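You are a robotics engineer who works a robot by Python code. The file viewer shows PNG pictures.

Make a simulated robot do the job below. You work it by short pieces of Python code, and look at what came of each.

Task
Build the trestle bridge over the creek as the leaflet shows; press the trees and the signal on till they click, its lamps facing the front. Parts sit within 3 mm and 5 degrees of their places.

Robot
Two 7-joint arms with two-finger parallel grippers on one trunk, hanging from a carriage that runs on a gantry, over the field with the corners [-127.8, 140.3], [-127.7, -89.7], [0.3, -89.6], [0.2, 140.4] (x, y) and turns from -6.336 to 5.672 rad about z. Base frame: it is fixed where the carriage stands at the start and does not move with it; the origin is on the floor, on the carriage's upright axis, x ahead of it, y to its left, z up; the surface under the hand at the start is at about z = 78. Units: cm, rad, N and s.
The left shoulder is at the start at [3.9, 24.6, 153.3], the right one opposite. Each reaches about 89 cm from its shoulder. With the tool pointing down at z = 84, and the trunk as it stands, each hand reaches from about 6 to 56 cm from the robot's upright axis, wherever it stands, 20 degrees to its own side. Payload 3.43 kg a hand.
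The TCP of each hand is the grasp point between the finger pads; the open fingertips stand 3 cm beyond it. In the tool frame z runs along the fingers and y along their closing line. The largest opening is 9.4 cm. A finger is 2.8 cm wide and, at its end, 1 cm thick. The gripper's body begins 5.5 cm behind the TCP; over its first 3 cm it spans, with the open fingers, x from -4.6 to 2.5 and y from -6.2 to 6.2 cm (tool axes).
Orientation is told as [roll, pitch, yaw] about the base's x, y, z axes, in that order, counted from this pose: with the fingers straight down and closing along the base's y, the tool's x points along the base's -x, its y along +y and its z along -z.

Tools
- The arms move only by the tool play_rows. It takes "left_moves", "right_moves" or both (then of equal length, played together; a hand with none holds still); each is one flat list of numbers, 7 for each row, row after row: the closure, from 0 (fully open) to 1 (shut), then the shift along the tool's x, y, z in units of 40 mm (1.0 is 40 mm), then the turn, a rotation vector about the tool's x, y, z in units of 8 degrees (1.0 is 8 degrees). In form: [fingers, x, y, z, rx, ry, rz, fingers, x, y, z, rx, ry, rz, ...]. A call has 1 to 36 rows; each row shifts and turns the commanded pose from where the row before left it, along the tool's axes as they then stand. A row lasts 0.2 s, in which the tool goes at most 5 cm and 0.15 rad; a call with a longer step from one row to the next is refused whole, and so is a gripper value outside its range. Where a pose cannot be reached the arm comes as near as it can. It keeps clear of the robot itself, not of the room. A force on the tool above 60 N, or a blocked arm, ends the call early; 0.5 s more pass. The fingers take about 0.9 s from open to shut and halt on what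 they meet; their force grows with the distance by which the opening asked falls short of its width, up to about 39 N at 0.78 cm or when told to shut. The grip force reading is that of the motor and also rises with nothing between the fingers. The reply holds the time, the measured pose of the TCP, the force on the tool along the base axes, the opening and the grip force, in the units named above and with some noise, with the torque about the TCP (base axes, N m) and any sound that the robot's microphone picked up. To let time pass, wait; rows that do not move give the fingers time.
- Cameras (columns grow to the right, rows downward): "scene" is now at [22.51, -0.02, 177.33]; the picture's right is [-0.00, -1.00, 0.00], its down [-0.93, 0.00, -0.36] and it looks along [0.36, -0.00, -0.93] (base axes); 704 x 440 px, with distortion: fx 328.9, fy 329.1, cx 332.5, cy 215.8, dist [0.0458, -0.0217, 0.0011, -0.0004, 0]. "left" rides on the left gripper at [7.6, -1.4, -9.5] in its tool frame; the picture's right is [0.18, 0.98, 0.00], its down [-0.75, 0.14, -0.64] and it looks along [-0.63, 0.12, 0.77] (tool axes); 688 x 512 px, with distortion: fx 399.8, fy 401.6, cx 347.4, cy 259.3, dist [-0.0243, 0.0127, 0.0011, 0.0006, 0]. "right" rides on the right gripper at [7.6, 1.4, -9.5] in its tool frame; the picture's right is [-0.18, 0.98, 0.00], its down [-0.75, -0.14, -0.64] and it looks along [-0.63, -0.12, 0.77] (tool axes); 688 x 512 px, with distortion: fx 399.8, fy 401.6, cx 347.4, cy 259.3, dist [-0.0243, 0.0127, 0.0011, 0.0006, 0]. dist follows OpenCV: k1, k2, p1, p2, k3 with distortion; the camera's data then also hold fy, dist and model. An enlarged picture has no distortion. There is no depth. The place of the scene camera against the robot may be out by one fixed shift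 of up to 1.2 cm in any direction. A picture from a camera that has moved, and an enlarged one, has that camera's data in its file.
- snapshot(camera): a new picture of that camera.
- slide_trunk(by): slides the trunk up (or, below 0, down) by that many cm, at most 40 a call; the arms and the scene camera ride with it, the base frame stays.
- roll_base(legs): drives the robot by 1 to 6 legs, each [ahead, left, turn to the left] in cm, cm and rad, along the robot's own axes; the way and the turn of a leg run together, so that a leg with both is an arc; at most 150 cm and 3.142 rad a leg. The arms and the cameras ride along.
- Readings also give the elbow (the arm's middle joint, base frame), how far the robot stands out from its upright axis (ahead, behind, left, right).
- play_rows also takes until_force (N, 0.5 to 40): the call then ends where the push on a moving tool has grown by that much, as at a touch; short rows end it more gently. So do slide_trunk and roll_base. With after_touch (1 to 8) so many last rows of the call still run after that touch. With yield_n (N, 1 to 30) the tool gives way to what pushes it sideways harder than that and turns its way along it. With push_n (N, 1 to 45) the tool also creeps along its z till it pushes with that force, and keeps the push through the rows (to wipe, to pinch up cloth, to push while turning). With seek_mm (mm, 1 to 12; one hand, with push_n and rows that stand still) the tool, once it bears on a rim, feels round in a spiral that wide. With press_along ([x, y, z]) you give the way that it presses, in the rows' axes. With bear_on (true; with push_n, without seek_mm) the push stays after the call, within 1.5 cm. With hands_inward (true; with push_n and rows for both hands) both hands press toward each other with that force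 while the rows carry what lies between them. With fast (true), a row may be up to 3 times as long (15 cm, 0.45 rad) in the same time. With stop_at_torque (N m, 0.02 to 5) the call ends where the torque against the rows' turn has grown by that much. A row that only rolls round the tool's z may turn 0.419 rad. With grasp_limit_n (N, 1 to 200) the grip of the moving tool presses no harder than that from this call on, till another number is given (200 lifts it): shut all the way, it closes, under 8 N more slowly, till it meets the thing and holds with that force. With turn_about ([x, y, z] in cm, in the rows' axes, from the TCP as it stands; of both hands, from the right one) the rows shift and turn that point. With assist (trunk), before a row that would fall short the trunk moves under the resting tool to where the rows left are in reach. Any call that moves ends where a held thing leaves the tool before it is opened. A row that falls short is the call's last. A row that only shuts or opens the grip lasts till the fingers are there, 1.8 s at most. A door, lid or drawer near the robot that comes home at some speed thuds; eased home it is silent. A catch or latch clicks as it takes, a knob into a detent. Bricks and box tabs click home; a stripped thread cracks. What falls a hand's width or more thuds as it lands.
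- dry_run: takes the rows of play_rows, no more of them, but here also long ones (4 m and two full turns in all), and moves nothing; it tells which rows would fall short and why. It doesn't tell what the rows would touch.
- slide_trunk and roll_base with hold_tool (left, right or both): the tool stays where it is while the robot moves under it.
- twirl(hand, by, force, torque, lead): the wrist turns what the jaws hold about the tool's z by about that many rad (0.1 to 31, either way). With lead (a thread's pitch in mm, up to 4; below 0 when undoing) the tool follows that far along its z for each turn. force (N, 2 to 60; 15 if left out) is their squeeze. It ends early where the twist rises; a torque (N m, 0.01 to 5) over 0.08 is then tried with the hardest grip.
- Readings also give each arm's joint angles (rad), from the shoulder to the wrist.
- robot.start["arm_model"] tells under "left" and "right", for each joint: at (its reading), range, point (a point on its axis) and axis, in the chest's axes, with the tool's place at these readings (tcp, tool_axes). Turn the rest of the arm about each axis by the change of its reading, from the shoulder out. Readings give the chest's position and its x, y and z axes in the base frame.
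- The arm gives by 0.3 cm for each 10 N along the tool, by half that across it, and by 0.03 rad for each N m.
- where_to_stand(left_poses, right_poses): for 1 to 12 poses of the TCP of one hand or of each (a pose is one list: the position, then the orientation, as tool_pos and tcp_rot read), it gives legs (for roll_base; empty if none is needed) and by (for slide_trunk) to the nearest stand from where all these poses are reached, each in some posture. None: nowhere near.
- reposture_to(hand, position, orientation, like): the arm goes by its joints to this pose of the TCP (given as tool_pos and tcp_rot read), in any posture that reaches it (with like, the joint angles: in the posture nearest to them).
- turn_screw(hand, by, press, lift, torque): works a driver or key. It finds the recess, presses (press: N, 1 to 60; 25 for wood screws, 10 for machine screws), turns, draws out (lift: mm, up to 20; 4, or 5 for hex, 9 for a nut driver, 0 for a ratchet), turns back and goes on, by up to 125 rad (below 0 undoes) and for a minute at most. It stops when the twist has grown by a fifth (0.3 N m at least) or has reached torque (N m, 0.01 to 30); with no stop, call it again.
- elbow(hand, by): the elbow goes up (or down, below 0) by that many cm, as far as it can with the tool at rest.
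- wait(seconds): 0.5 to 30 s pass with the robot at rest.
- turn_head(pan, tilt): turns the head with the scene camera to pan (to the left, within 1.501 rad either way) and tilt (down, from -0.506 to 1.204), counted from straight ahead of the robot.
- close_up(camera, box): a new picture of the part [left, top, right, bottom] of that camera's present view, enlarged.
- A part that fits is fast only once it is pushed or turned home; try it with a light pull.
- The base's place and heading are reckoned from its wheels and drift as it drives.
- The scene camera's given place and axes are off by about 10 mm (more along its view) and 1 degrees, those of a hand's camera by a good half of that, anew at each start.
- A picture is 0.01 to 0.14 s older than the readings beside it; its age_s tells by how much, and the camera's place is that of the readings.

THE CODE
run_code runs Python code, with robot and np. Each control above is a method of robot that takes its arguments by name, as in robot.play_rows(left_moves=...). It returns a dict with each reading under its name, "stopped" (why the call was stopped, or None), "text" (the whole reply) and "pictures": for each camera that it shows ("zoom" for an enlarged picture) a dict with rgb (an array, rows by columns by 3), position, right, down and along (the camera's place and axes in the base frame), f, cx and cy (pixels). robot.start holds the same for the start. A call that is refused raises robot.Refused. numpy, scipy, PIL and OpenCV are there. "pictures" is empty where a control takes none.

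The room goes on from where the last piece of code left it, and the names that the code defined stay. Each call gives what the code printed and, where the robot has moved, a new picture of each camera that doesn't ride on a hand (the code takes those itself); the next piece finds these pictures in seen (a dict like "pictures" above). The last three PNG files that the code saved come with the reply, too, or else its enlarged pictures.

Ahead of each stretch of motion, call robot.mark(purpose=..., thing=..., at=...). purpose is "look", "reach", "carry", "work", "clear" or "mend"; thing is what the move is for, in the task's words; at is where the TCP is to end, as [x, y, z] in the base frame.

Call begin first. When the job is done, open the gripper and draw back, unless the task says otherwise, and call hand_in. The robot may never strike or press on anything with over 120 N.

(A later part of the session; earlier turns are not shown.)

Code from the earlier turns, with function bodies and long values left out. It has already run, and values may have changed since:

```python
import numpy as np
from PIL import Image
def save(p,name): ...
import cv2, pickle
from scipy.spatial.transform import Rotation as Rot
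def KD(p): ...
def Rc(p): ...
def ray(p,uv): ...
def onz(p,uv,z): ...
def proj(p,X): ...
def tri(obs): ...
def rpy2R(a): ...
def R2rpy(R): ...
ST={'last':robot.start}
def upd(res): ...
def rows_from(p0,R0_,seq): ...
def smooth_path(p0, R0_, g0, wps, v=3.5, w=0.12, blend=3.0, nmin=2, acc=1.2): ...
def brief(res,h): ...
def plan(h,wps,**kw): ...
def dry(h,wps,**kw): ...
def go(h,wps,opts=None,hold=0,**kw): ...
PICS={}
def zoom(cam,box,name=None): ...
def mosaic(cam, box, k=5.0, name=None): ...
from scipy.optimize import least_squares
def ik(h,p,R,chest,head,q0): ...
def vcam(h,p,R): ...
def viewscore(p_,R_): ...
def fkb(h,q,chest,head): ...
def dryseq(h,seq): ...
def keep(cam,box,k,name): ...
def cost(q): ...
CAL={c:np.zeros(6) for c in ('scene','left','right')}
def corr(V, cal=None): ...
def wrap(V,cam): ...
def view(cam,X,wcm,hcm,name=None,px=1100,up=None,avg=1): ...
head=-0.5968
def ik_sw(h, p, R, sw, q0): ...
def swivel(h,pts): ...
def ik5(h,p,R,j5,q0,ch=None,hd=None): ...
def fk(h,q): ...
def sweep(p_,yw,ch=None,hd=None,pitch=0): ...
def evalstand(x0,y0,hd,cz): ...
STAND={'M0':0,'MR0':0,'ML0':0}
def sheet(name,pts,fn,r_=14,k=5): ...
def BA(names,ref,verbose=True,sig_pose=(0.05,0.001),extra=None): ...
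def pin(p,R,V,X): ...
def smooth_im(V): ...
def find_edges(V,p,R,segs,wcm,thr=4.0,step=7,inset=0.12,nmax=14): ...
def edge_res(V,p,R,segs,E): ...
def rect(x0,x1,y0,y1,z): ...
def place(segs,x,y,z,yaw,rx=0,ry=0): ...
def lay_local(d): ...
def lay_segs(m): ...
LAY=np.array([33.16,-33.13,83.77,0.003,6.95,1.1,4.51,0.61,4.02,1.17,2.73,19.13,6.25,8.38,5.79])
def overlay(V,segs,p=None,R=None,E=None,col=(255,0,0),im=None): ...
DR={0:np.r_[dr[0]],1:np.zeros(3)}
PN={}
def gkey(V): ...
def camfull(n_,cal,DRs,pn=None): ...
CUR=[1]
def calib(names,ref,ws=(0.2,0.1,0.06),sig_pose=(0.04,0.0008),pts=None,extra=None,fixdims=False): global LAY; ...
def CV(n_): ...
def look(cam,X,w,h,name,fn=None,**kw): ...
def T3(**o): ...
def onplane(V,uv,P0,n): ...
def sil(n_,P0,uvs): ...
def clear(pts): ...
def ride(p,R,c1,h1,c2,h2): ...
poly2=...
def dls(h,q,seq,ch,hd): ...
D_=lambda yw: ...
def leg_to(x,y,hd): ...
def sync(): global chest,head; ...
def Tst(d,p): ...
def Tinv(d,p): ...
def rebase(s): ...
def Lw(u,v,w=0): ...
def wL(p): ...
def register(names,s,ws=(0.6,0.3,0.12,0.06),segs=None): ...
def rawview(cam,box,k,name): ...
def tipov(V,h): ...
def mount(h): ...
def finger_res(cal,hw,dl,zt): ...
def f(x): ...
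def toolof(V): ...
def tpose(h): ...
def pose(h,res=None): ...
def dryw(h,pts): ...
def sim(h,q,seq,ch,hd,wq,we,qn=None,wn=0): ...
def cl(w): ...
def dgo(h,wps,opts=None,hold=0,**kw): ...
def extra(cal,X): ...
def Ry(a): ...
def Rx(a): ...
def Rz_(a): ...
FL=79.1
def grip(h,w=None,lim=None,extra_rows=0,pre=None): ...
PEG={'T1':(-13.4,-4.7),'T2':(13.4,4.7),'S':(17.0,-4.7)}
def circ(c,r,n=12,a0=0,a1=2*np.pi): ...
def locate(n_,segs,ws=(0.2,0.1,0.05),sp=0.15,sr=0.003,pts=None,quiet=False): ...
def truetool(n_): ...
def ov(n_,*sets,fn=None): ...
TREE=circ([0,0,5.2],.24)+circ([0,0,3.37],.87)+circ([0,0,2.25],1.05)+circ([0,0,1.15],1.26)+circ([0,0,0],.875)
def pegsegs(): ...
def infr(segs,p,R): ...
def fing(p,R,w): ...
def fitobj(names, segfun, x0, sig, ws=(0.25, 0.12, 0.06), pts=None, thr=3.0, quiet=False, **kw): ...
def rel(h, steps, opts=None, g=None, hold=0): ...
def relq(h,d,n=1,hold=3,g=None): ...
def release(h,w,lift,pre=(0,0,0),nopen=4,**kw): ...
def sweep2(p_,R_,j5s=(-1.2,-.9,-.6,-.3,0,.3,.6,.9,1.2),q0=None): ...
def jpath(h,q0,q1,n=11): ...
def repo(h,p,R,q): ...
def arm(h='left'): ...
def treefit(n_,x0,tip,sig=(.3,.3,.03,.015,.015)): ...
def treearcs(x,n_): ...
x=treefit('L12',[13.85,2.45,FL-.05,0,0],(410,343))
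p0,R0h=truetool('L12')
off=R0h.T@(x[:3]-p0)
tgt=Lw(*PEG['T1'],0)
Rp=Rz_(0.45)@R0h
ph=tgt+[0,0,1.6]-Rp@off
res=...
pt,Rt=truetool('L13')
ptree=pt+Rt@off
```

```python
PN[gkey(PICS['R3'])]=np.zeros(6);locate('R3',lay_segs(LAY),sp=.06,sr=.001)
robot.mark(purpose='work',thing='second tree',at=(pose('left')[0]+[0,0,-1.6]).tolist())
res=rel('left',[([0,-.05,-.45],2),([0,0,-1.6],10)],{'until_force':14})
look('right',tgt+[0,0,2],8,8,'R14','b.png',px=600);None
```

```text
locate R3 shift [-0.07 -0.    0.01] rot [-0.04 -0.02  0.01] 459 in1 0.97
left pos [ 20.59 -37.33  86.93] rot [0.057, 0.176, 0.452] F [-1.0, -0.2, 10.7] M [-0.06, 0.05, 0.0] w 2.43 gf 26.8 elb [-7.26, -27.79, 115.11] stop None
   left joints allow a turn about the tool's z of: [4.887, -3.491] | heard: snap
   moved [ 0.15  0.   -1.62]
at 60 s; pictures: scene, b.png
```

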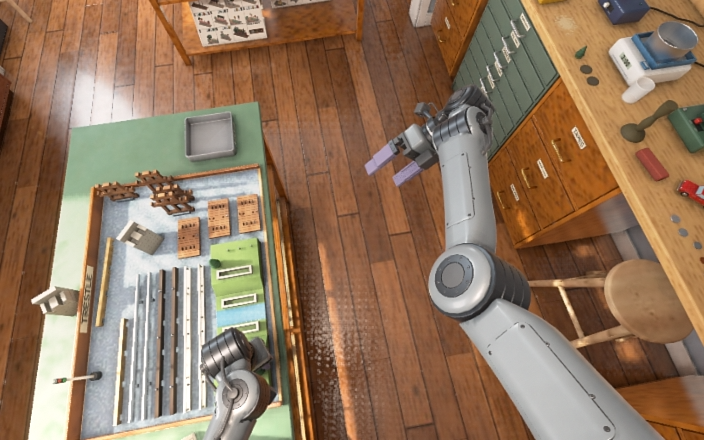

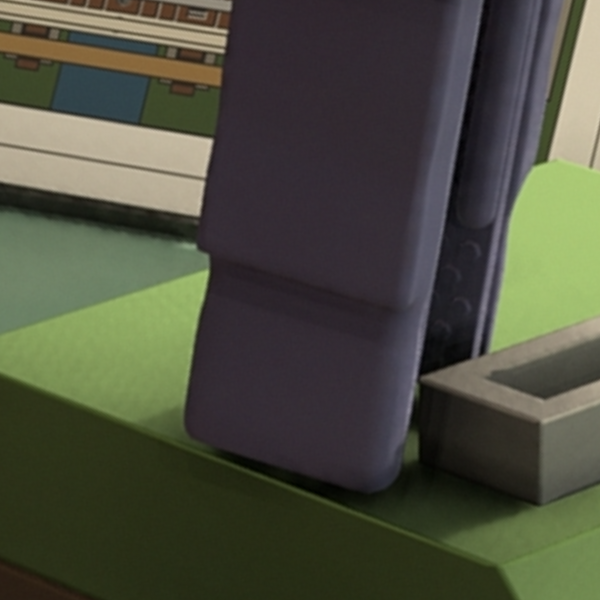

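```python
def pulltest(h,F0,goal=-1.2):
    F,snd=relq(h,[F0[0]*.008,F0[1]*.008,F0[2]/33*.85],2)
    for i in range(5):
        if 'pop' in snd or F[2]<goal:break
        F,snd=relq(h,[F[0]*.006,F[1]*.006,float(np.clip((F[2]+1.8)/40,.04,.12))])
    return F,snd
F,snd=pulltest('left',res['left_contact_force'])
```

```text
[-0.008, -0.002, 0.276] F [0.2, 0.1, 3.1] M [-0.04, 0.06, -0.02] z 86.93 []
[0.001, 0.001, 0.12] F [1.2, 1.6, 0.1] M [0.0, -0.05, -0.04] z 86.93 []
[0.007, 0.01, 0.048] F [0.2, 0.1, -3.6] M [0.02, -0.07, -0.01] z 86.93 []
at 62 s; pictures: scene
```

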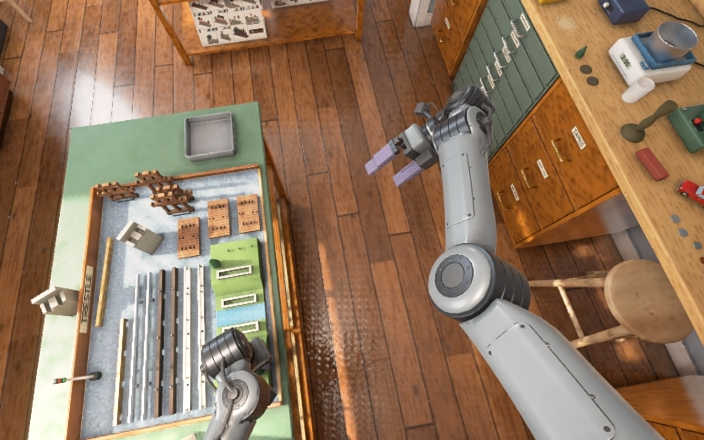

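```python
robot.mark(purpose='clear',thing='second tree',at=(pose('left')[0]+[0,0,7]).tolist())
res=release('left',3.3,[[0,0,7]],pre=[0,0,-.08],v=2.5,acc=.7);arm()
look('right',tgt+[0,0,2.5],8,8,'R15',px=500);ov('R15',infr(TREE,tgt,np.eye(3)),fn='c.png')
def box_edges(b):
    x0,x1,y0,y1,z0,z1=b
    return rect(x0,x1,y0,y1,z0)+rect(x0,x1,y0,y1,z1)+[([x,y,z0],[x,y,z1]) for x in (x0,x1) for y in (y0,y1)]
def subdiv(segs,L=1.2):
    o=[]
    for A,B in np.asarray(segs,float):
        n=max(1,int(np.ceil(np.linalg.norm(B-A)/L)));o+=[(A+(B-A)*i/n,A+(B-A)*(i+1)/n) for i in range(n)]
    return np.array(o)
def hidden(P,cam,occ):
    # P: Nx3 world points ; occ: list of (p,R,boxes,shrink)
    hid=np.zeros(len(P),bool)
    for p,R,bx,sh in occ:
        o=(np.array(cam)-p)@R;d=(P-p)@R-o;d[np.abs(d)<1e-9]=1e-9
        for b in bx:
            lo=np.array(b[0::2])+sh;hi=np.array(b[1::2])-sh;t0=(lo-o)/d;t1=(hi-o)/d
            tn=np.minimum(t0,t1).max(1);tf=np.maximum(t0,t1).min(1);hid|=(tn<tf)&(tn<1)&(tf>0)
    return hid
def grip_boxes(w):
    b=[(-2.5,2.5,-4.65,4.65,-11,-5.5),(-4.6,-2.5,-1.5,1.5,-9,-5.5),(-3.6,3.6,-3.6,3.6,-24,-11)]
    for s in (-1,1):
        b+=[(-1.42,1.42,*sorted((s*w/2,s*(w/2+1.05))),0,3),(-1.5,1.5,*sorted((s*(w/2-.05),s*(w/2+1.6))),-5.5,0.4)]
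    return b
def gripocc(n_=None):
    p,R=pose('left');return (p,R,grip_boxes(ST['last']['left_grip_width']),-0.1)
def P6(x):return np.array(x[:3]),Rot.from_euler('xyz',[x[4],x[5],x[3]]).as_matrix()
def fitpart(names,model,x0,sig,occ=(),ws=(0.3,0.15,0.07),pts=None,thr=3.0,quiet=False):
    # x = x,y,z,yaw,rx,ry,[dims] ; model(dims)->(edges,boxes)
    x=np.array(x0,float);ed,bx=model(x[6:]);ns=[max(1,int(np.ceil(np.linalg.norm(np.array(B,float)-A)/1.5))) for A,B in ed]
    I=np.repeat(np.arange(len(ed)),ns);t0=np.concatenate([np.arange(n)/n for n in ns])[:,None];t1=t0+np.repeat(1/np.array(ns),ns)[:,None]
    def allseg(x):
        e=np.asarray(model(x[6:])[0],float)[I];s=np.stack([e[:,0]+(e[:,1]-e[:,0])*t0,e[:,0]+(e[:,1]-e[:,0])*t1],1);return infr(s,*P6(x))
    s=allseg(x);vis={}
    for n_ in names:
        cam=camfull(n_,CAL,DR)[0];oc=[(*P6(x),bx,0.02)]+list(occ)
        vis[n_]=~(hidden(s[:,0]*.8+s[:,1]*.2,cam,oc)|hidden(s[:,0]*.2+s[:,1]*.8,cam,oc))
    cache={}
    def sf(x,n_):
        k=x.tobytes()
        if k not in cache:cache.clear();cache[k]=allseg(x)
        return cache[k][vis[n_]]
    x=fitobj(names,sf,x,np.array(sig,float),ws=ws,pts=pts,thr=thr,quiet=quiet,nmax=4)
    FITSEG.update({n_:sf(x,n_) for n_ in names});return x
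FITSEG={}
def abut(d):
    D,W,H,Hs,t=d if len(d) else AB
    ed=rect(D-t,D,-W,W,H)+rect(-D,D,-W,W,0)
    for s in (-1,1):ed+=[([D,s*W,0],[D,s*W,H]),([-D,s*W,0],[-D,s*W,Hs]),([D-t,s*W,Hs],[D-t,s*W,H]),([-D,s*W,Hs],[D-t,s*W,Hs])]
    ed+=[([-D,-.9,Hs],[-D,.9,Hs])]
    return ed,[(-D,D,-W,W,0,Hs),(D-t,D,-W,W,0,H)]
AB=[1.85,2.75,11.3,9.15,1.05]
look('right',[57,-9,85],16,16,'RA',px=800);look('scene',[57,-9,85],16,16,'SA',px=700);look('right',[44,10.7,85],16,16,'RB',px=700);look('scene',[44,10.7,85],16,16,'SB',px=700)
xA=fitpart(['RA','SA'],abut,[57.05,-9.2,FL,np.radians(54),0,0]+AB,[.5,.5,.2,.1,1e-4,1e-4,.2,.2,.2,.2,.2],ws=(.4,.2,.1,.06));print(xA[:3],np.degrees(xA[3]),xA[6:]);AB=list(xA[6:])
xB=fitpart(['RB','SB'],abut,[44.0,10.2,77.9,np.radians(27),0,0],[.5,.5,.3,.1,1e-4,1e-4],occ=[(np.zeros(3),np.eye(3),[(11,77,5.9,6.9,78,83.4)],-.1)],ws=(.4,.2,.1,.06));print(xB[:3],np.degrees(xB[3]))
def show(names,fn,*extra):
    ims=[ov(n_,FITSEG[n_],*extra) for n_ in names];H=max(i.shape[0] for i in ims);Image.fromarray(np.hstack([np.pad(i,((0,H-i.shape[0]),(0,0),(0,0))) for i in ims])).save(fn)
show(['RA','SA'],'a.png');show(['RB','SB'],'b.png')
```

```text
left pos [ 20.58 -37.38  93.92] rot [0.057, 0.171, 0.452] F [-0.1, 1.0, -0.1] M [0.02, 0.04, 0.01] w 3.31 gf 0.0 elb [-4.43, -19.09, 115.67] stop None
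   left joints allow a turn about the tool's z of: [3.84, -2.793]
   q [-0.504, 0.318, -0.499, 2.157, 0.909, -1.758, 0.283] card clearance 7.3 tool [ 20.54 -37.51  94.  ] chest z 145.7
fit {'SA': (134, 0.96)} sd [0.083, 0.115, 0.191, 0.002, 0.0, 0.0, 0.058, 0.007, 0.148, 0.029, 0.013]
[57.09 -9.19 79.1 ] 54.30008613350397 [ 1.88  2.8  11.25  9.18  1.08]
fit {'RB': (31, 0.65), 'SB': (115, 0.63)} sd [0.005, 0.013, 0.011, 0.003, 0.0, 0.0]
[43.88  9.99 78.18] 25.782736728701686
at 66 s; pictures: scene, c.png, a.png, b.png
```

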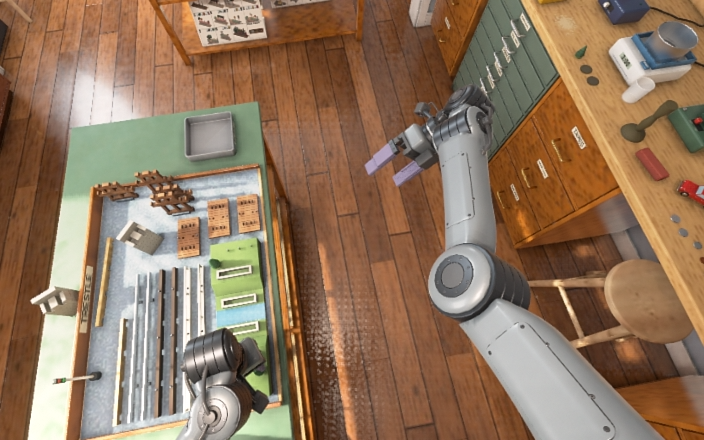

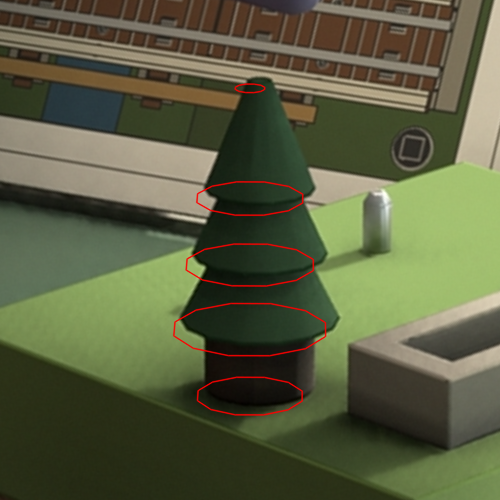

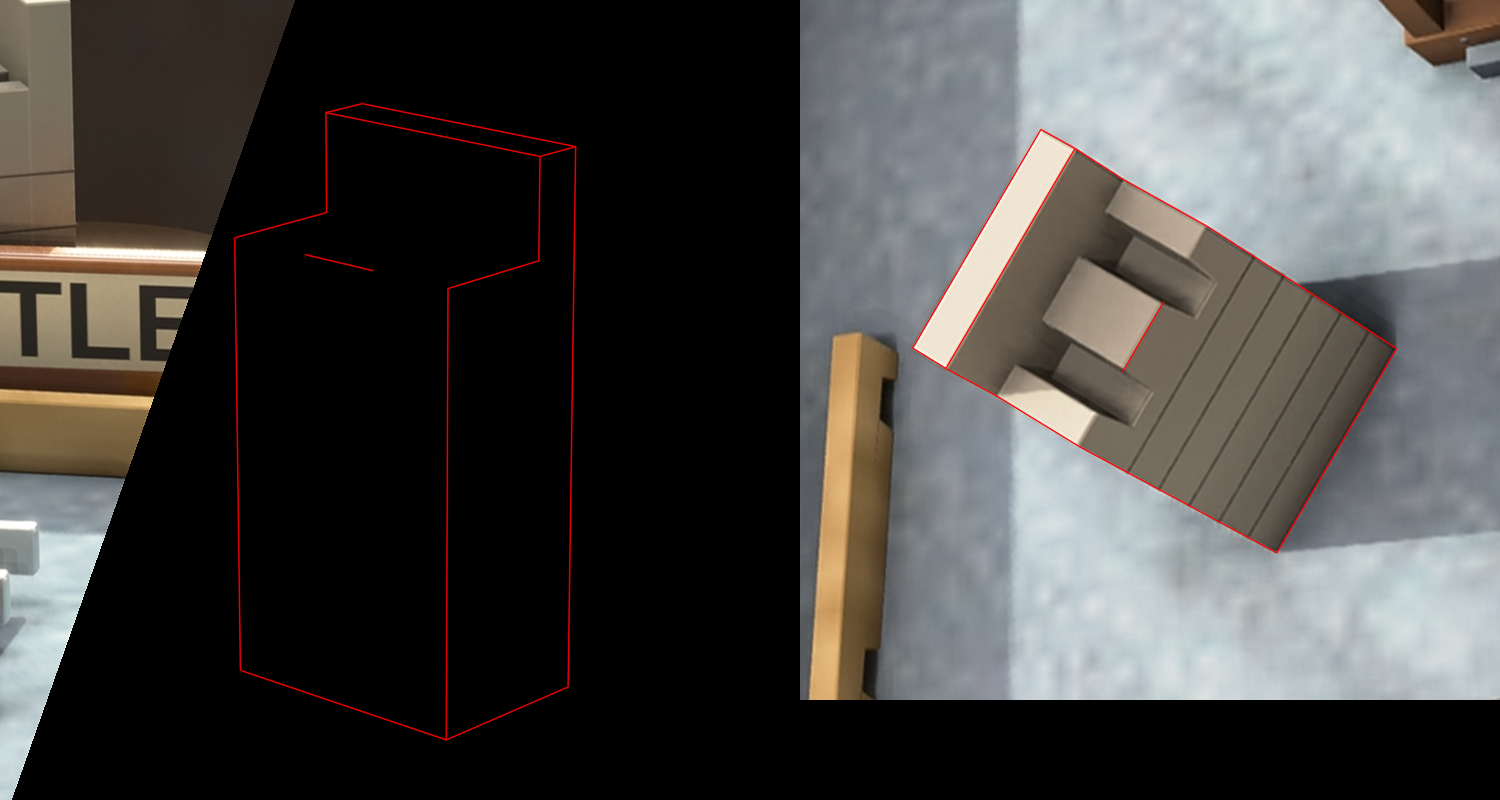

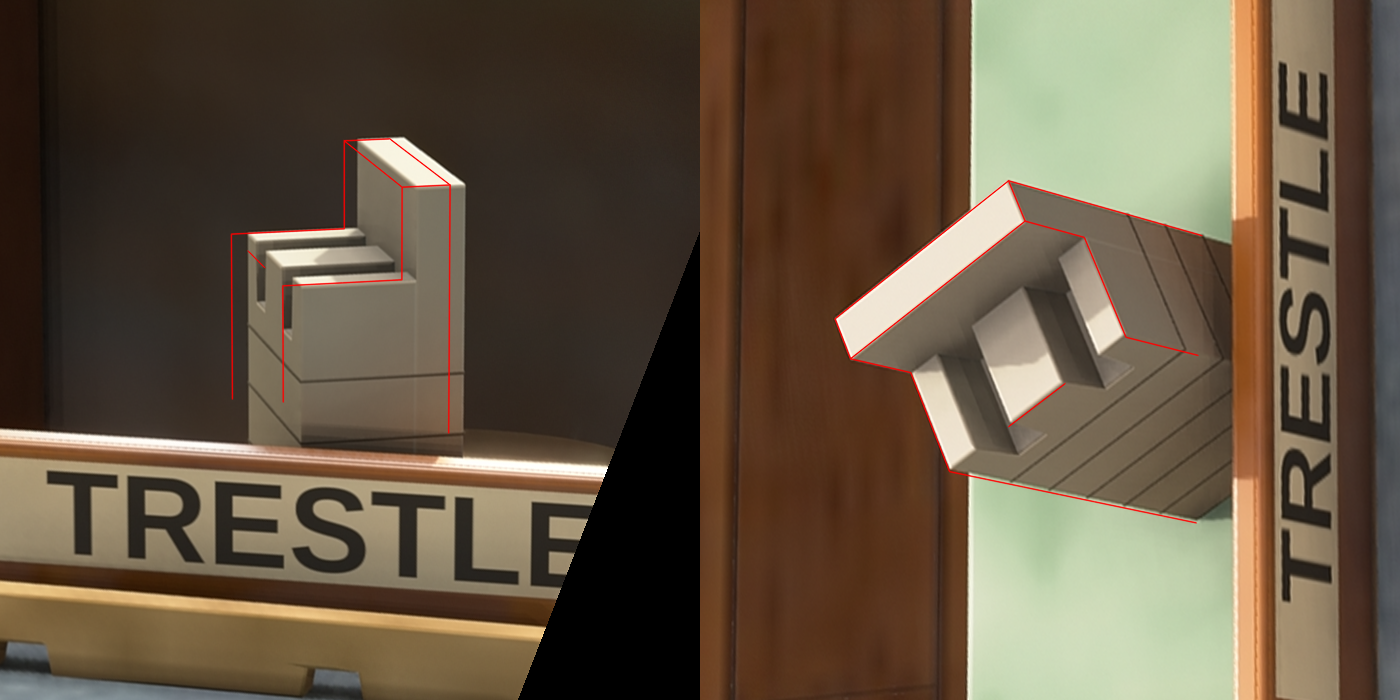

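```python
for n_,V in PICS.items():
    if STAND.get(n_)==2 and V['cam']!='left':print(n_,V['rawp'].tolist(),np.round(V['rawR'][:,2],4).tolist(),end=' | ')
print()
look('right',[33,-33,84],44,20,'R16',px=1800);look('scene',[40,-33,83],22,30,'S16',px=900)
for n_ in ('R3','R16','S4','S16'):
    locate(n_,lay_segs(LAY),sp=.12,sr=.002,ws=(.3,.15,.06));p,R=camfull(n_,CAL,DR,PN[gkey(PICS[n_])]);print(n_,p.round(3).tolist(),np.round((R@PICS[n_]['Rv'].T)[:,2],4).tolist())
```

```text
R3 [64.83, -81.79, 108.62] [-0.7472, 0.5607, -0.3568] | S3 [21.54, -57.54, 169.73] [0.3574, -0.0597, -0.932] | FRa [64.74, -81.83, 108.46] [-0.7466, 0.5625, -0.3552] | FRb [64.74, -81.83, 108.46] [-0.7466, 0.5625, -0.3552] | R4 [64.72, -81.8, 108.44] [-0.7467, 0.5625, -0.355] | S4 [21.55, -57.59, 169.7] [0.3575, -0.0595, -0.932] | Rg [64.72, -81.8, 108.44] [-0.7467, 0.5625, -0.355] | S4t [21.55, -57.59, 169.7] [0.3575, -0.0595, -0.932] | R5 [64.72, -81.8, 108.44] [-0.7467, 0.5625, -0.355] | R6 [64.72, -81.8, 108.44] [-0.7467, 0.5625, -0.355] | R7 [64.71, -81.8, 108.43] [-0.7468, 0.5625, -0.3549] | S7 [21.54, -57.59, 169.69] [0.3574, -0.0594, -0.9321] | R8 [64.71, -81.78, 108.42] [-0.7468, 0.5625, -0.3549] | R9 [64.72, -81.81, 108.44] [-0.7467, 0.5625, -0.355] | R9t [64.72, -81.81, 108.44] [-0.7467, 0.5625, -0.355] | S9t [21.55, -57.59, 169.7] [0.3575, -0.0595, -0.932] | R10 [64.71, -81.78, 108.43] [-0.7468, 0.5626, -0.3548] | R11 [64.71, -81.8, 108.44] [-0.7467, 0.5625, -0.355] | R12 [64.72, -81.81, 108.44] [-0.7467, 0.5625, -0.355] | R13 [64.72, -81.79, 108.43] [-0.7467, 0.5625, -0.355] | R14 [64.85, -81.8, 108.51] [-0.7471, 0.5626, -0.354] | R15 [64.84, -81.82, 108.51] [-0.7471, 0.5626, -0.3539] | RA [64.84, -81.82, 108.51] [-0.7471, 0.5626, -0.3539] | SA [21.55, -57.59, 169.69] [0.3574, -0.0594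, -0.9321] | RB [64.84, -81.82, 108.51] [-0.7471, 0.5626, -0.3539] | SB [21.55, -57.59, 169.69] [0.3574, -0.0594, -0.9321] | 
locate R3 shift [-0.08 -0.01  0.02] rot [-0.05 -0.03 -0.01] 459 in1 0.97
R3 [64.589, -81.389, 107.81] [-0.7444, 0.5648, -0.3562]
locate R16 shift [-0.08 -0.07  0.1 ] rot [-0.14 -0.15  0.07] 455 in1 0.95
R16 [64.597, -81.473, 107.784] [-0.7443, 0.5652, -0.3558]
locate S4 shift [ 0.06 -0.04  0.03] rot [-0.01  0.02  0.03] 445 in1 0.98
S4 [22.343, -57.335, 169.221] [0.3553, -0.0375, -0.934]
locate S16 shift [ 0.04 -0.04  0.02] rot [-0.    0.01 -0.04] 299 in1 0.97
S16 [22.317, -57.335, 169.199] [0.3554, -0.0377, -0.934]
at 66 s; pictures: 561_zoom.png, 562_zoom.png, 563_zoom.png
```

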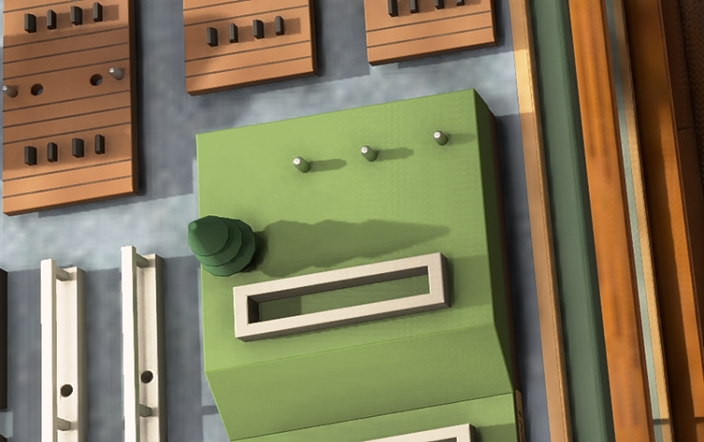

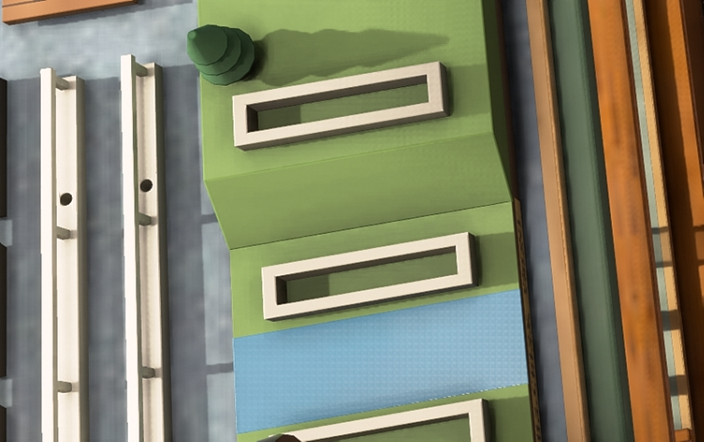

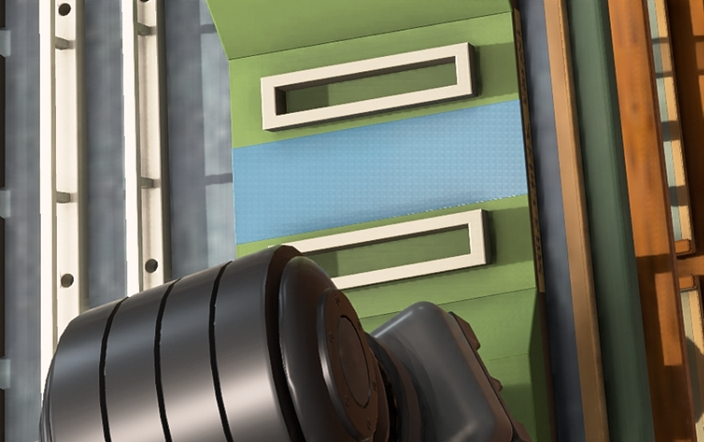

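```python
TRUE={};DONE=set()
def phys(n_):
    p,R=camfull(n_,CAL,DR,PN.get(gkey(PICS[n_])));return p,R@PICS[n_]['Rv'].T
TRUE['right']=phys('R16');TRUE['scene']=phys('S16');DONE|={gkey(PICS['R16']),gkey(PICS['S16'])}
def locate(n_,segs,ws=(0.2,0.1,0.05),sp=0.15,sr=0.003,pts=None,quiet=False,x0=None,occ=None):
    V=PICS[n_];k=gkey(V);xc=np.zeros(6) if x0 is None else x0;x=PN.get(k,xc).copy()
    if occ:
        segs=subdiv(segs,2.0);cam=camfull(n_,CAL,DR)[0];segs=segs[~(hidden(segs[:,0]*.8+segs[:,1]*.2,cam,occ)|hidden(segs[:,0]*.2+segs[:,1]*.8,cam,occ))]
    for w in ws:
        E=find_edges(V,*camfull(n_,CAL,DR,x),segs,w,nmax=5 if occ else 14)
        def f(x):
            cp=camfull(n_,CAL,DR,x);e=edge_res(V,*cp,segs,E)/max(0.8,w*15);r_=[np.sign(e)*np.sqrt(np.log1p(e*e))*0.7,(x-xc)/([sp]*3+[sr]*3)]
            if pts:r_.append((pin(*cp,V,[a for a,b in pts])-np.array([b for a,b in pts])).ravel()/1.5)
            return np.concatenate(r_)
        x=least_squares(f,x).x
    PN[k]=x;e=edge_res(V,*camfull(n_,CAL,DR,x),segs,E)
    if not quiet:print('locate',n_,'shift',V['rawR']@(x-xc)[:3],'rot',np.degrees(V['rawR']@(x-xc)[3:]),len(e),'in1 %.2f'%((abs(e)<1).mean() if len(e) else 0))
    return x
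BUILT=[]   # (pose6, model) of placed parts
def world_occ():
    o=[(Lw(0,0,0),Rz_(LAY[3]),[(8.4,19.2,-6.3,6.3,-4,0),(-19.2,-8.4,-6.3,6.3,-4,0)]+[(k*7+a,k*7+b,c,d,h-1.2,h) for k,h in((-1.5,1.2),(-.5,-1.6),(.5,-1.6),(1.5,1.2)) for a,b,c,d in((-1.1,-.6,-4.5,4.5),(.6,1.1,-4.5,4.5),(-1.1,1.1,-4.5,-3.9),(-1.1,1.1,3.9,4.5))],0.03)]
    o.append((Lw(0,0,0),Rz_(LAY[3]),[(u-1.1,u+1.1,v-1.1,v+1.1,0,4.8) for u,v in (PEG['T1'],PEG['T2'])],0))
    for x,m in BUILT:
        y=np.r_[Lw(*x[:3]),x[3]+LAY[3],x[4:6]];o.append((*P6(y),m([])[1],0.02))
    return o
def fixcam(cam,force=False):
    full=wrap(robot.snapshot(camera=cam)['pictures'][cam],cam);k=gkey(full)
    if k in DONE and not force:return
    n_='fix_'+cam;V=view(cam,Lw(0,0,0),*((44,18) if cam=='right' else (20,44)),n_,px=1500);STAND[n_]=CUR[0]
    x0=None;sp,sr=.12,.002
    if cam in TRUE and np.linalg.norm(TRUE[cam][0]-corr(full)['position'])<0.5:
        x0=np.r_[full['rawR'].T@(TRUE[cam][0]-full['rawp']),Rot.from_matrix(full['rawR'].T@TRUE[cam][1]).as_rotvec()]-CAL[cam];PN[k]=x0.copy();sp,sr=.04,.0007
    locate(n_,lay_segs(LAY),ws=(.15,.06) if x0 is not None else (.35,.15,.06),sp=sp,sr=sr,x0=x0,occ=world_occ()+[gripocc()]);TRUE[cam]=phys(n_);DONE.add(k)
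def look(cam,X,w,h,name,fn=None,**kw):
    if cam!='left':fixcam(cam)
    V=view(cam,X,w,h,name,**kw);STAND[name]=CUR[0]
    if fn:save(V,fn)
    return V
def tiny():Image.fromarray(np.zeros((8,8,3),np.uint8)).save('t.png')
AB=[1.88,2.8,11.25,9.18,1.08]
RA_=D_(xA[3]-np.pi);pA=np.r_[xA[:2],FL+8.5]
pN=Lw(-16.8,0,8.5);RN=D_(LAY[3])
dryw('left',[([35,-27,98],D_(-.6)),(pA+[0,0,9],RA_),(pA,RA_),(pA+[0,0,11.5],RA_),([36,-24,99.5],D_(-1.1)),(pN+[0,0,7.5],RN),(pN,RN),(pN+[0,0,7],RN)])
sweep2(pN,RN,(-.6,0,.6),q0=[-.6,.2,-.3,2,0,-1.4,.5]);sweep2(pN+[0,0,7.5],RN,(-.6,0,.6),q0=[-.6,.2,-.3,2,0,-1.4,.5]);None
```

```text
left hand would fall short: row 1, 2, 3, 4, 5, 6 (row 1: the arm would meet the robot's body; short by 8.1 cm and 0.471 rad; another posture of the arm reaches the last pose; with assist the robot looks for a place from which the rows are in reach)
  j5 -0.6 [-0.85  0.22 -0.01  2.23 -0.6  -1.32  0.91] elb [-14.17 -19.22 121.72] clear 9.7
  j5 0 [-0.91  0.1  -0.08  2.24  0.   -1.33  0.29] elb [-16.55 -23.11 122.51] clear 12.0
  j5 0.6 [-0.88 -0.03 -0.16  2.23  0.6  -1.32 -0.34] elb [-16.68 -27.68 121.72] clear 14.3
  j5 -0.6 [-0.93 -0.18  0.17  2.47 -0.6  -1.51  0.51] elb [-18.39 -31.69 123.46] clear 17.9
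  j5 0 [-0.97  0.1  -0.07  2.47  0.   -1.5   0.29] elb [-17.92 -22.71 124.13] clear 12.9
  j5 0.6 [-0.89  0.38 -0.34  2.47  0.6  -1.51  0.06] elb [-13.41 -14.92 123.45] clear 9.8
at 66 s; pictures: scene
```

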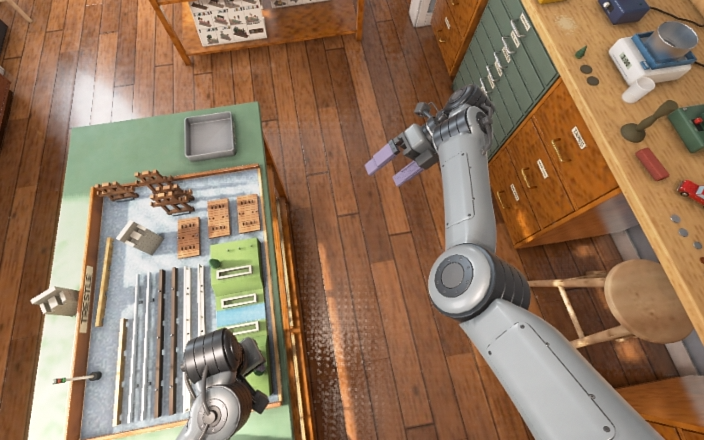

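```python
sync();chest=np.array([-0.65,-53.9,145.76])
pr_,Rr_=pose('right');pl_,Rl_=pose('left')
TP=[Lw(-19,-6,0),Lw(19,-6,0),Lw(19,6,0),Lw(0,-6,-2.8),Lw(-17,0,12),Lw(-10,0,11),Lw(-3,0,11),Lw(3,0,11),Lw(10,0,11),Lw(17,0,12),[57,-9,85],[44,10,88],[66,-17,88]]
for st in ((-.5,-22,-.75,145.8),(-.5,-24,-.68,145.8),(-.5,-26,-.6,145.8),(-.5,-24,-.68,143)):
    c2=np.array([st[0],st[1],st[3]]);V=vcam('right',*ride(pr_,Rr_,chest,head,c2,st[2]))
    print(st,V['position'],[round(cv2.pointPolygonTest(poly2,tuple(map(float,uv)),True)) for uv in proj(V,TP)])
    TG=(((57,-9.2,96),-2.2),((57,-9.2,87.6),-2.2),((44,10,86.5),.45),((16.4,-33,92),0),((16.4,-33,98),0),((50,-33,92),0),((73.3,-.8,88.9),0),((73.3,-.8,100),0),((22.7,-33,93),0),((22.7,-33,103),0),((30,-33,104),0),((43.7,-33,103),0))
    evalstand(*st)
```

```text
chest [ -0.85 -53.95 145.7 ] head -0.1615 scene cam [ 21.55 -57.59 169.69]
(-0.5, -22, -0.75, 145.8) [ 38.47 -81.58 108.55] [60, 1, 51, 116, 77, 87, 63, 54, 62, 94, 77, 31, 6]
(-0.5, -22, -0.75, 145.8) 12/10/12 12/10/12 4/5/8 8/11/11 4/11/15 13/12/14 31/29/31 29/27/29 5/9/12 0/9/19 1/6/18 9/9/17
(-0.5, -24, -0.68, 145.8) [ 42.55 -80.71 108.55] [63, 3, 48, 109, 75, 89, 64, 57, 61, 95, 67, 41, -8]
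(-0.5, -24, -0.68, 145.8) 13/10/12 12/11/12 4/5/8 7/10/11 3/10/15 13/12/13 31/29/32 29/27/29 4/7/11 0/7/18 1/5/16 9/9/15
(-0.5, -26, -0.6, 145.8) [ 46.94 -79.08 108.55] [65, 5, 43, 101, 73, 92, 66, 60, 61, 96, 53, 53, -25]
(-0.5, -26, -0.6, 145.8) 13/10/12 12/11/13 4/5/7 5/8/9 1/8/14 13/11/13 33/30/33 29/28/29 2/6/9 0/5/16 2/3/15 10/8/14
(-0.5, -24, -0.68, 143) [ 42.55 -80.71 105.75] [80, 15, 58, 124, 62, 78, 43, 34, 42, 103, 75, 35, 1]
(-0.5, -24, -0.68, 143) 13/10/12 11/10/11 5/4/5 4/9/12 0/9/15 12/11/13 28/27/29 27/26/27 1/7/12 -/6/- -/-/- -/-/-
at 66 s; pictures: none, as the robot has not moved
```

```python
look('right',[44,10.7,85],16,16,'RB',px=700);look('scene',[44,10.7,85],16,16,'SB',px=700)
WALL=(np.zeros(3),np.eye(3),[(11,77,5.9,6.9,78,83.4)],-.1)
xB=fitpart(['RB','SB'],abut,[44.15,10.3,77.9,np.radians(26),0,0],[.5,.5,.3,.1,1e-4,1e-4],occ=[WALL],ws=(.4,.2,.1,.06));print(xB[:3],np.degrees(xB[3]))
show(['RB','SB'],'b.png')
RB_=D_(xB[3]);pB=np.r_[xB[:2],xB[2]+9.6];ph=pB+[0,0,7.5]
o=sweep2(ph,RB_,(-.3,0,.3,.6));jpath('left',np.array(ST['last']['left_joint angles']),o[.3])
```

```text
fit {'RB': (84, 0.76), 'SB': (115, 0.6)} sd [0.004, 0.011, 0.008, 0.002, 0.0, 0.0]
[44.03 10.13 77.98] 25.55263480535754
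  j5 -0.3 [ 0.27  0.42  0.98  1.07 -0.3  -1.56 -0.13] elb [ 19.3  -15.8  117.41] clear 14.7
  j5 0 [ 0.28  0.4   0.94  1.09  0.   -1.57 -0.39] elb [ 19.71 -16.58 117.2 ] clear 15.3
  j5 0.3 [ 0.3   0.4   0.89  1.07  0.3  -1.56 -0.65] elb [ 20.52 -16.91 117.41] clear 16.2
  j5 0.6 [ 0.35  0.4   0.85  1.02  0.6  -1.54 -0.91] elb [ 21.91 -16.92 118.1 ] clear 17.5
   [ 20.66 -37.37  94.02] tip [ 20.12 -37.44  91.07] clear 7.3
   [ 26.84 -31.58  92.64] tip [ 26.49 -31.32  89.67] clear 7.4
   [ 32.34 -25.36  92.35] tip [ 32.11 -24.82  89.41] clear 7.7
   [ 36.89 -18.94  92.88] tip [ 36.71 -18.19  89.98] clear 8.2
   [ 40.32 -12.59  93.91] tip [ 40.14 -11.71  91.05] clear 8.7
   [42.6  -6.58 95.1 ] tip [42.4  -5.65 92.26] clear 9.3
   [43.84 -1.18 96.13] tip [43.6  -0.28 93.28] clear 10.2
   [44.25  3.38 96.74] tip [44.    4.15 93.86] clear 11.4
   [44.17  6.87 96.77] tip [43.94  7.45 93.84] clear 12.9
   [43.97  9.16 96.18] tip [43.82  9.47 93.2 ] clear 14.5
   [44.03 10.13 95.08] tip [44.03 10.13 92.08] clear 16.2
at 66 s; pictures: b.png
```

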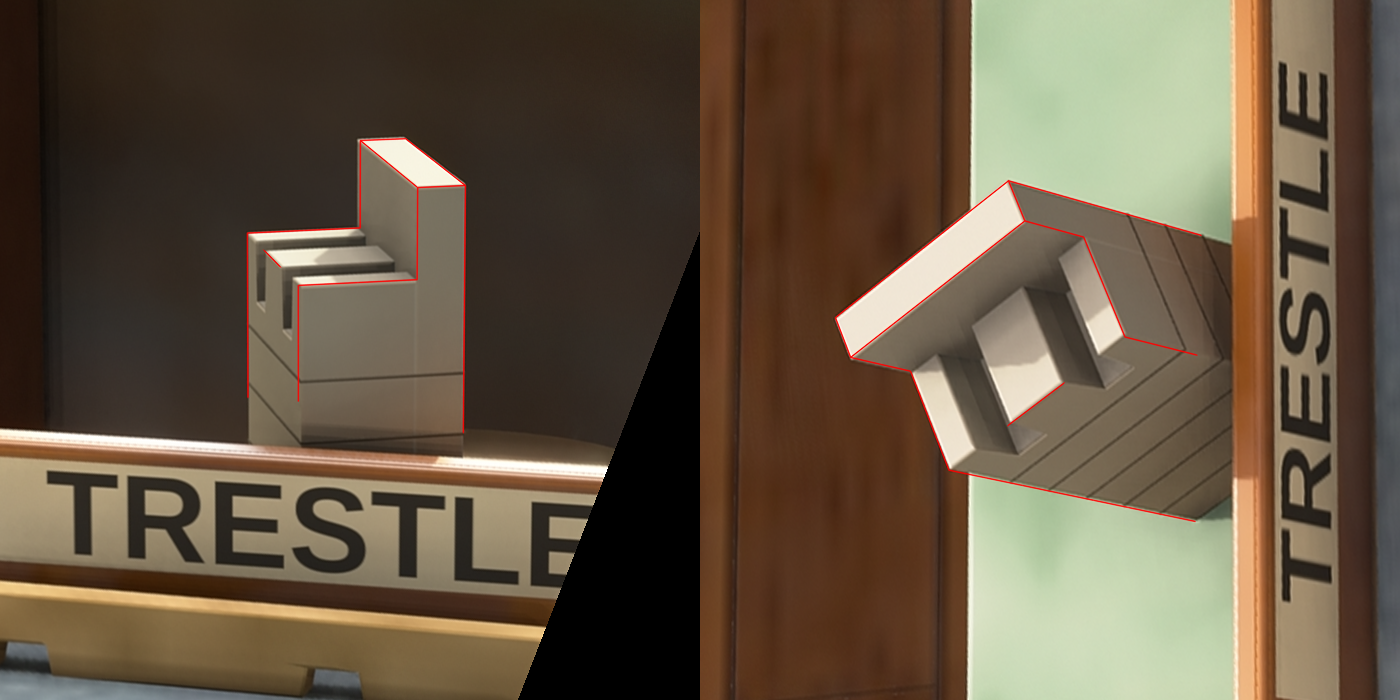

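```python
robot.mark(purpose='reach',thing='right abutment',at=pB.tolist())
wp=[([34,-22,95.5],RB_,cl(6)),(pB+[0,0,8.5],RB_,cl(7.2)),(pB,RB_,cl(7.2))]
res=dgo('left',wp,hold=1,blend=3.5)
if res is None:
    repo('left',ph,RB_,o[.3]);res=dgo('left',[(pB+[0,0,6],RB_,cl(7.2)),(pB,RB_,cl(7.2))],v=1.5,acc=.3,hold=1)
arm()
look('left',np.r_[xB[:2],86],14,14,'L17',px=900,up=[1,0,0])
x=fitpart(['L17'],abut,xB,[.3,.3,.15,.01,1e-4,1e-4],occ=[gripocc()]);show(['L17'],'a.png');p,R=truetool('L17');print('in tool',R.T@(x[:3]-p))
```

```text
left pos [44.04 10.06 87.41] rot [0.004, 0.004, 0.441] F [-0.4, 0.3, 0.2] M [-0.01, 0.01, -0.02] w 7.09 gf 0.0 elb [21.97, -15.43, 118.67] stop None
   left joints allow a turn about the tool's z of: [3.665, -4.363]
   q [0.367, 0.449, 0.922, 0.737, 0.178, -1.306, -0.562] card clearance 17.3 tool [44.04 10.09 87.48] chest z 145.7
fit {'L17': (109, 0.63)} sd [0.007, 0.005, 0.011, 0.003, 0.0, 0.0]
in tool [0.04 0.18 9.56]
at 71 s; pictures: scene, a.png
```

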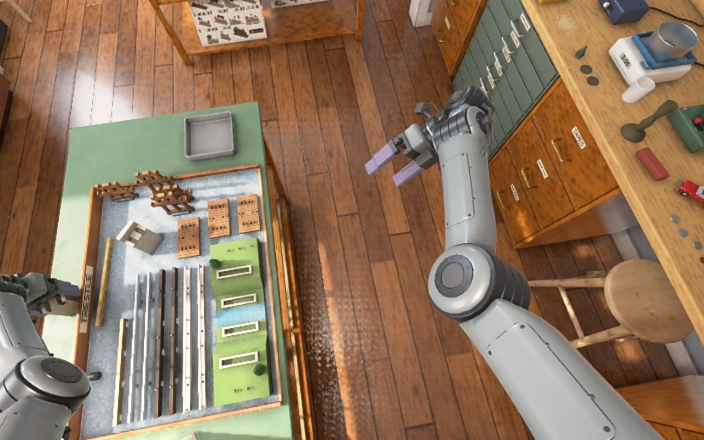

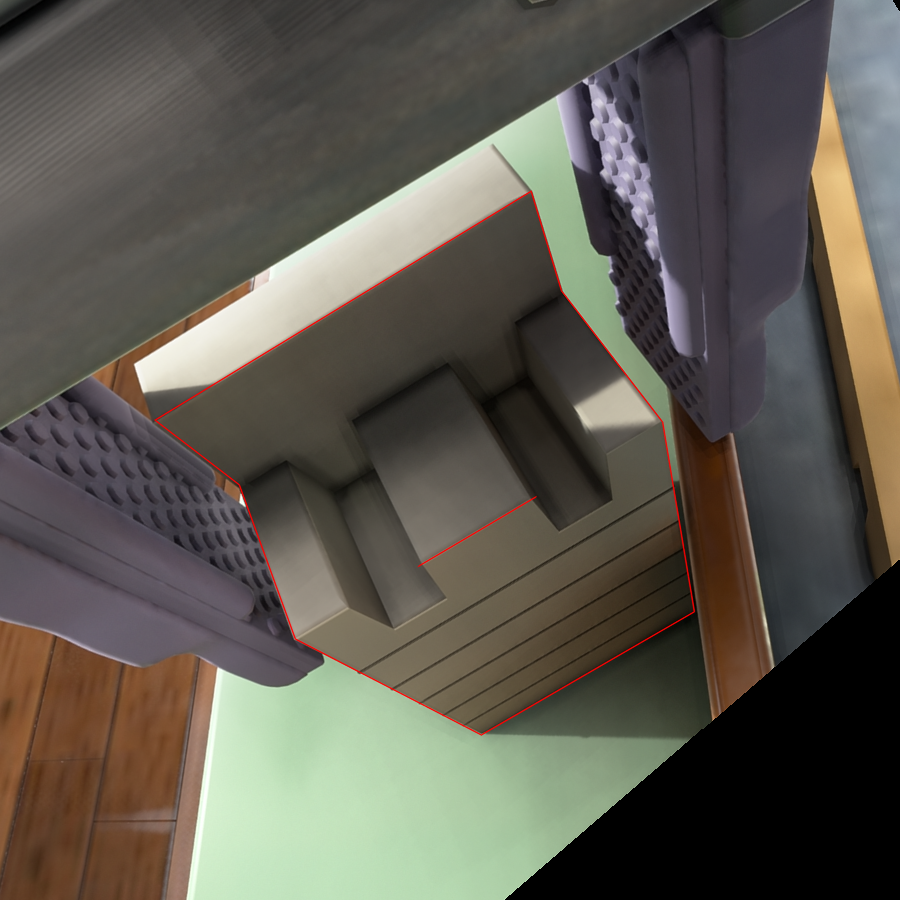

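```python
res=grip('left',lim=22,pre=RB_@np.array([0,.22,0]),extra_rows=1)
look('left',np.r_[xB[:2],86],14,14,'L18',px=900,up=[1,0,0])
x=fitpart(['L18'],abut,xB,[.3,.3,.15,.02,.01,.01],occ=[gripocc()]);p0,R0h=truetool('L18')
def inhand(x,p,R):
    a,B=P6(x);return R.T@(a-p),R.T@B
def tool_for(H,pos,Rw):
    R=Rw@H[1].T;return np.array(pos)-R@H[0],R
def part_at(H,p,R):
    e=Rot.from_matrix(R@H[1]).as_euler('xyz');return np.r_[p+R@H[0],e[2],e[0],e[1]]
H=inhand(x,p0,R0h);print(H[0],np.degrees(x[3:]))
tgt=Lw(16.8,0,0);pt_,Rp=tool_for(H,tgt,Rz_(LAY[3]))
robot.mark(purpose='carry',thing='right abutment',at=pt_.tolist())
res=dgo('left',[(p0+[0,.3,11],R0h,1),(pt_+[0.6,0,7.2],Rp,1),(pt_+[0,0,1.8],Rp,1)],hold=2,blend=3);arm()
look('left',tgt+[-2,0,4],16,16,'L19',px=1100,up=[1,0,0]);look('right',tgt+[0,0,5.5],13,15,'R19',px=900)
def measure(model,H,nl,others,sig=(.15,.15,.15,.01,.01,.01),extra_segs=None,ws=(0.2,0.1,0.06),pts=None):
    p,R=truetool(nl);x=part_at(H,p,R);occ=world_occ()
    sg=lay_segs(LAY) if extra_segs is None else np.concatenate([lay_segs(LAY),extra_segs])
    locate(nl,sg,occ=occ+[gripocc(),(*P6(x),model([])[1],-.1)],ws=(.25,.12,.06),pts=pts)
    p,R=truetool(nl);x0=part_at(H,p,R)
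    x=fitpart([nl]+others,model,x0,sig,occ=occ+[(p,R,grip_boxes(ST['last']['left_grip_width']),-.1)],ws=ws)
    print('  predicted',wL(x0[:3]),np.degrees(x0[3:]-[LAY[3],0,0]),' fitted',wL(x[:3]),np.degrees(x[3:]-[LAY[3],0,0]));return x,p,R
x,p,R=measure(abut,H,'L19',['R19']);show(['L19','R19'],'a.png',lay_segs(LAY),pegsegs())
```

```text
left pos [44.07 10.33 87.38] rot [0.003, 0.004, 0.441] F [0.6, 0.7, -0.5] M [0.06, 0.02, 0.01] w 5.99 gf 23.0 elb [22.09, -15.56, 119.05] stop None
   left joints allow a turn about the tool's z of: [3.665, -4.363]
fit {'L18': (93, 0.7)} sd [0.011, 0.019, 0.014, 0.004, 0.002, 0.002]
[ 0.08 -0.07  9.5 ] [25.89 -0.35 -0.18]
left pos [ 50.32 -33.18  94.59] rot [0.008, 0.002, -0.006] F [-0.2, 0.7, -2.0] M [0.02, -0.02, 0.0] w 5.98 gf 23.7 elb [33.19, -13.02, 131.56] stop None
   left joints allow a turn about the tool's z of: [5.76, -0.698]
   q [1.007, 0.756, -1.47, 1.415, -1.213, -0.351, 2.304] card clearance 32.0 tool [ 50.42 -33.22  94.82] chest z 145.73
locate fix_right shift [-0.03  0.   -0.01] rot [-0.04  0.02 -0.01] 509 in1 0.98
locate L19 shift [-0.   -0.   -0.04] rot [-0.    0.03 -0.03] 25 in1 1.00
fit {'L19': (90, 0.49), 'R19': (99, 0.59)} sd [0.005, 0.01, 0.007, 0.001, 0.001, 0.001]
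  predicted [17.06 -0.18  1.75] [ 0.38 -0.06 -0.25]  fitted [17.03 -0.16  1.8 ] [-1.02  0.22 -0.12]
at 79 s; pictures: scene, a.png
```

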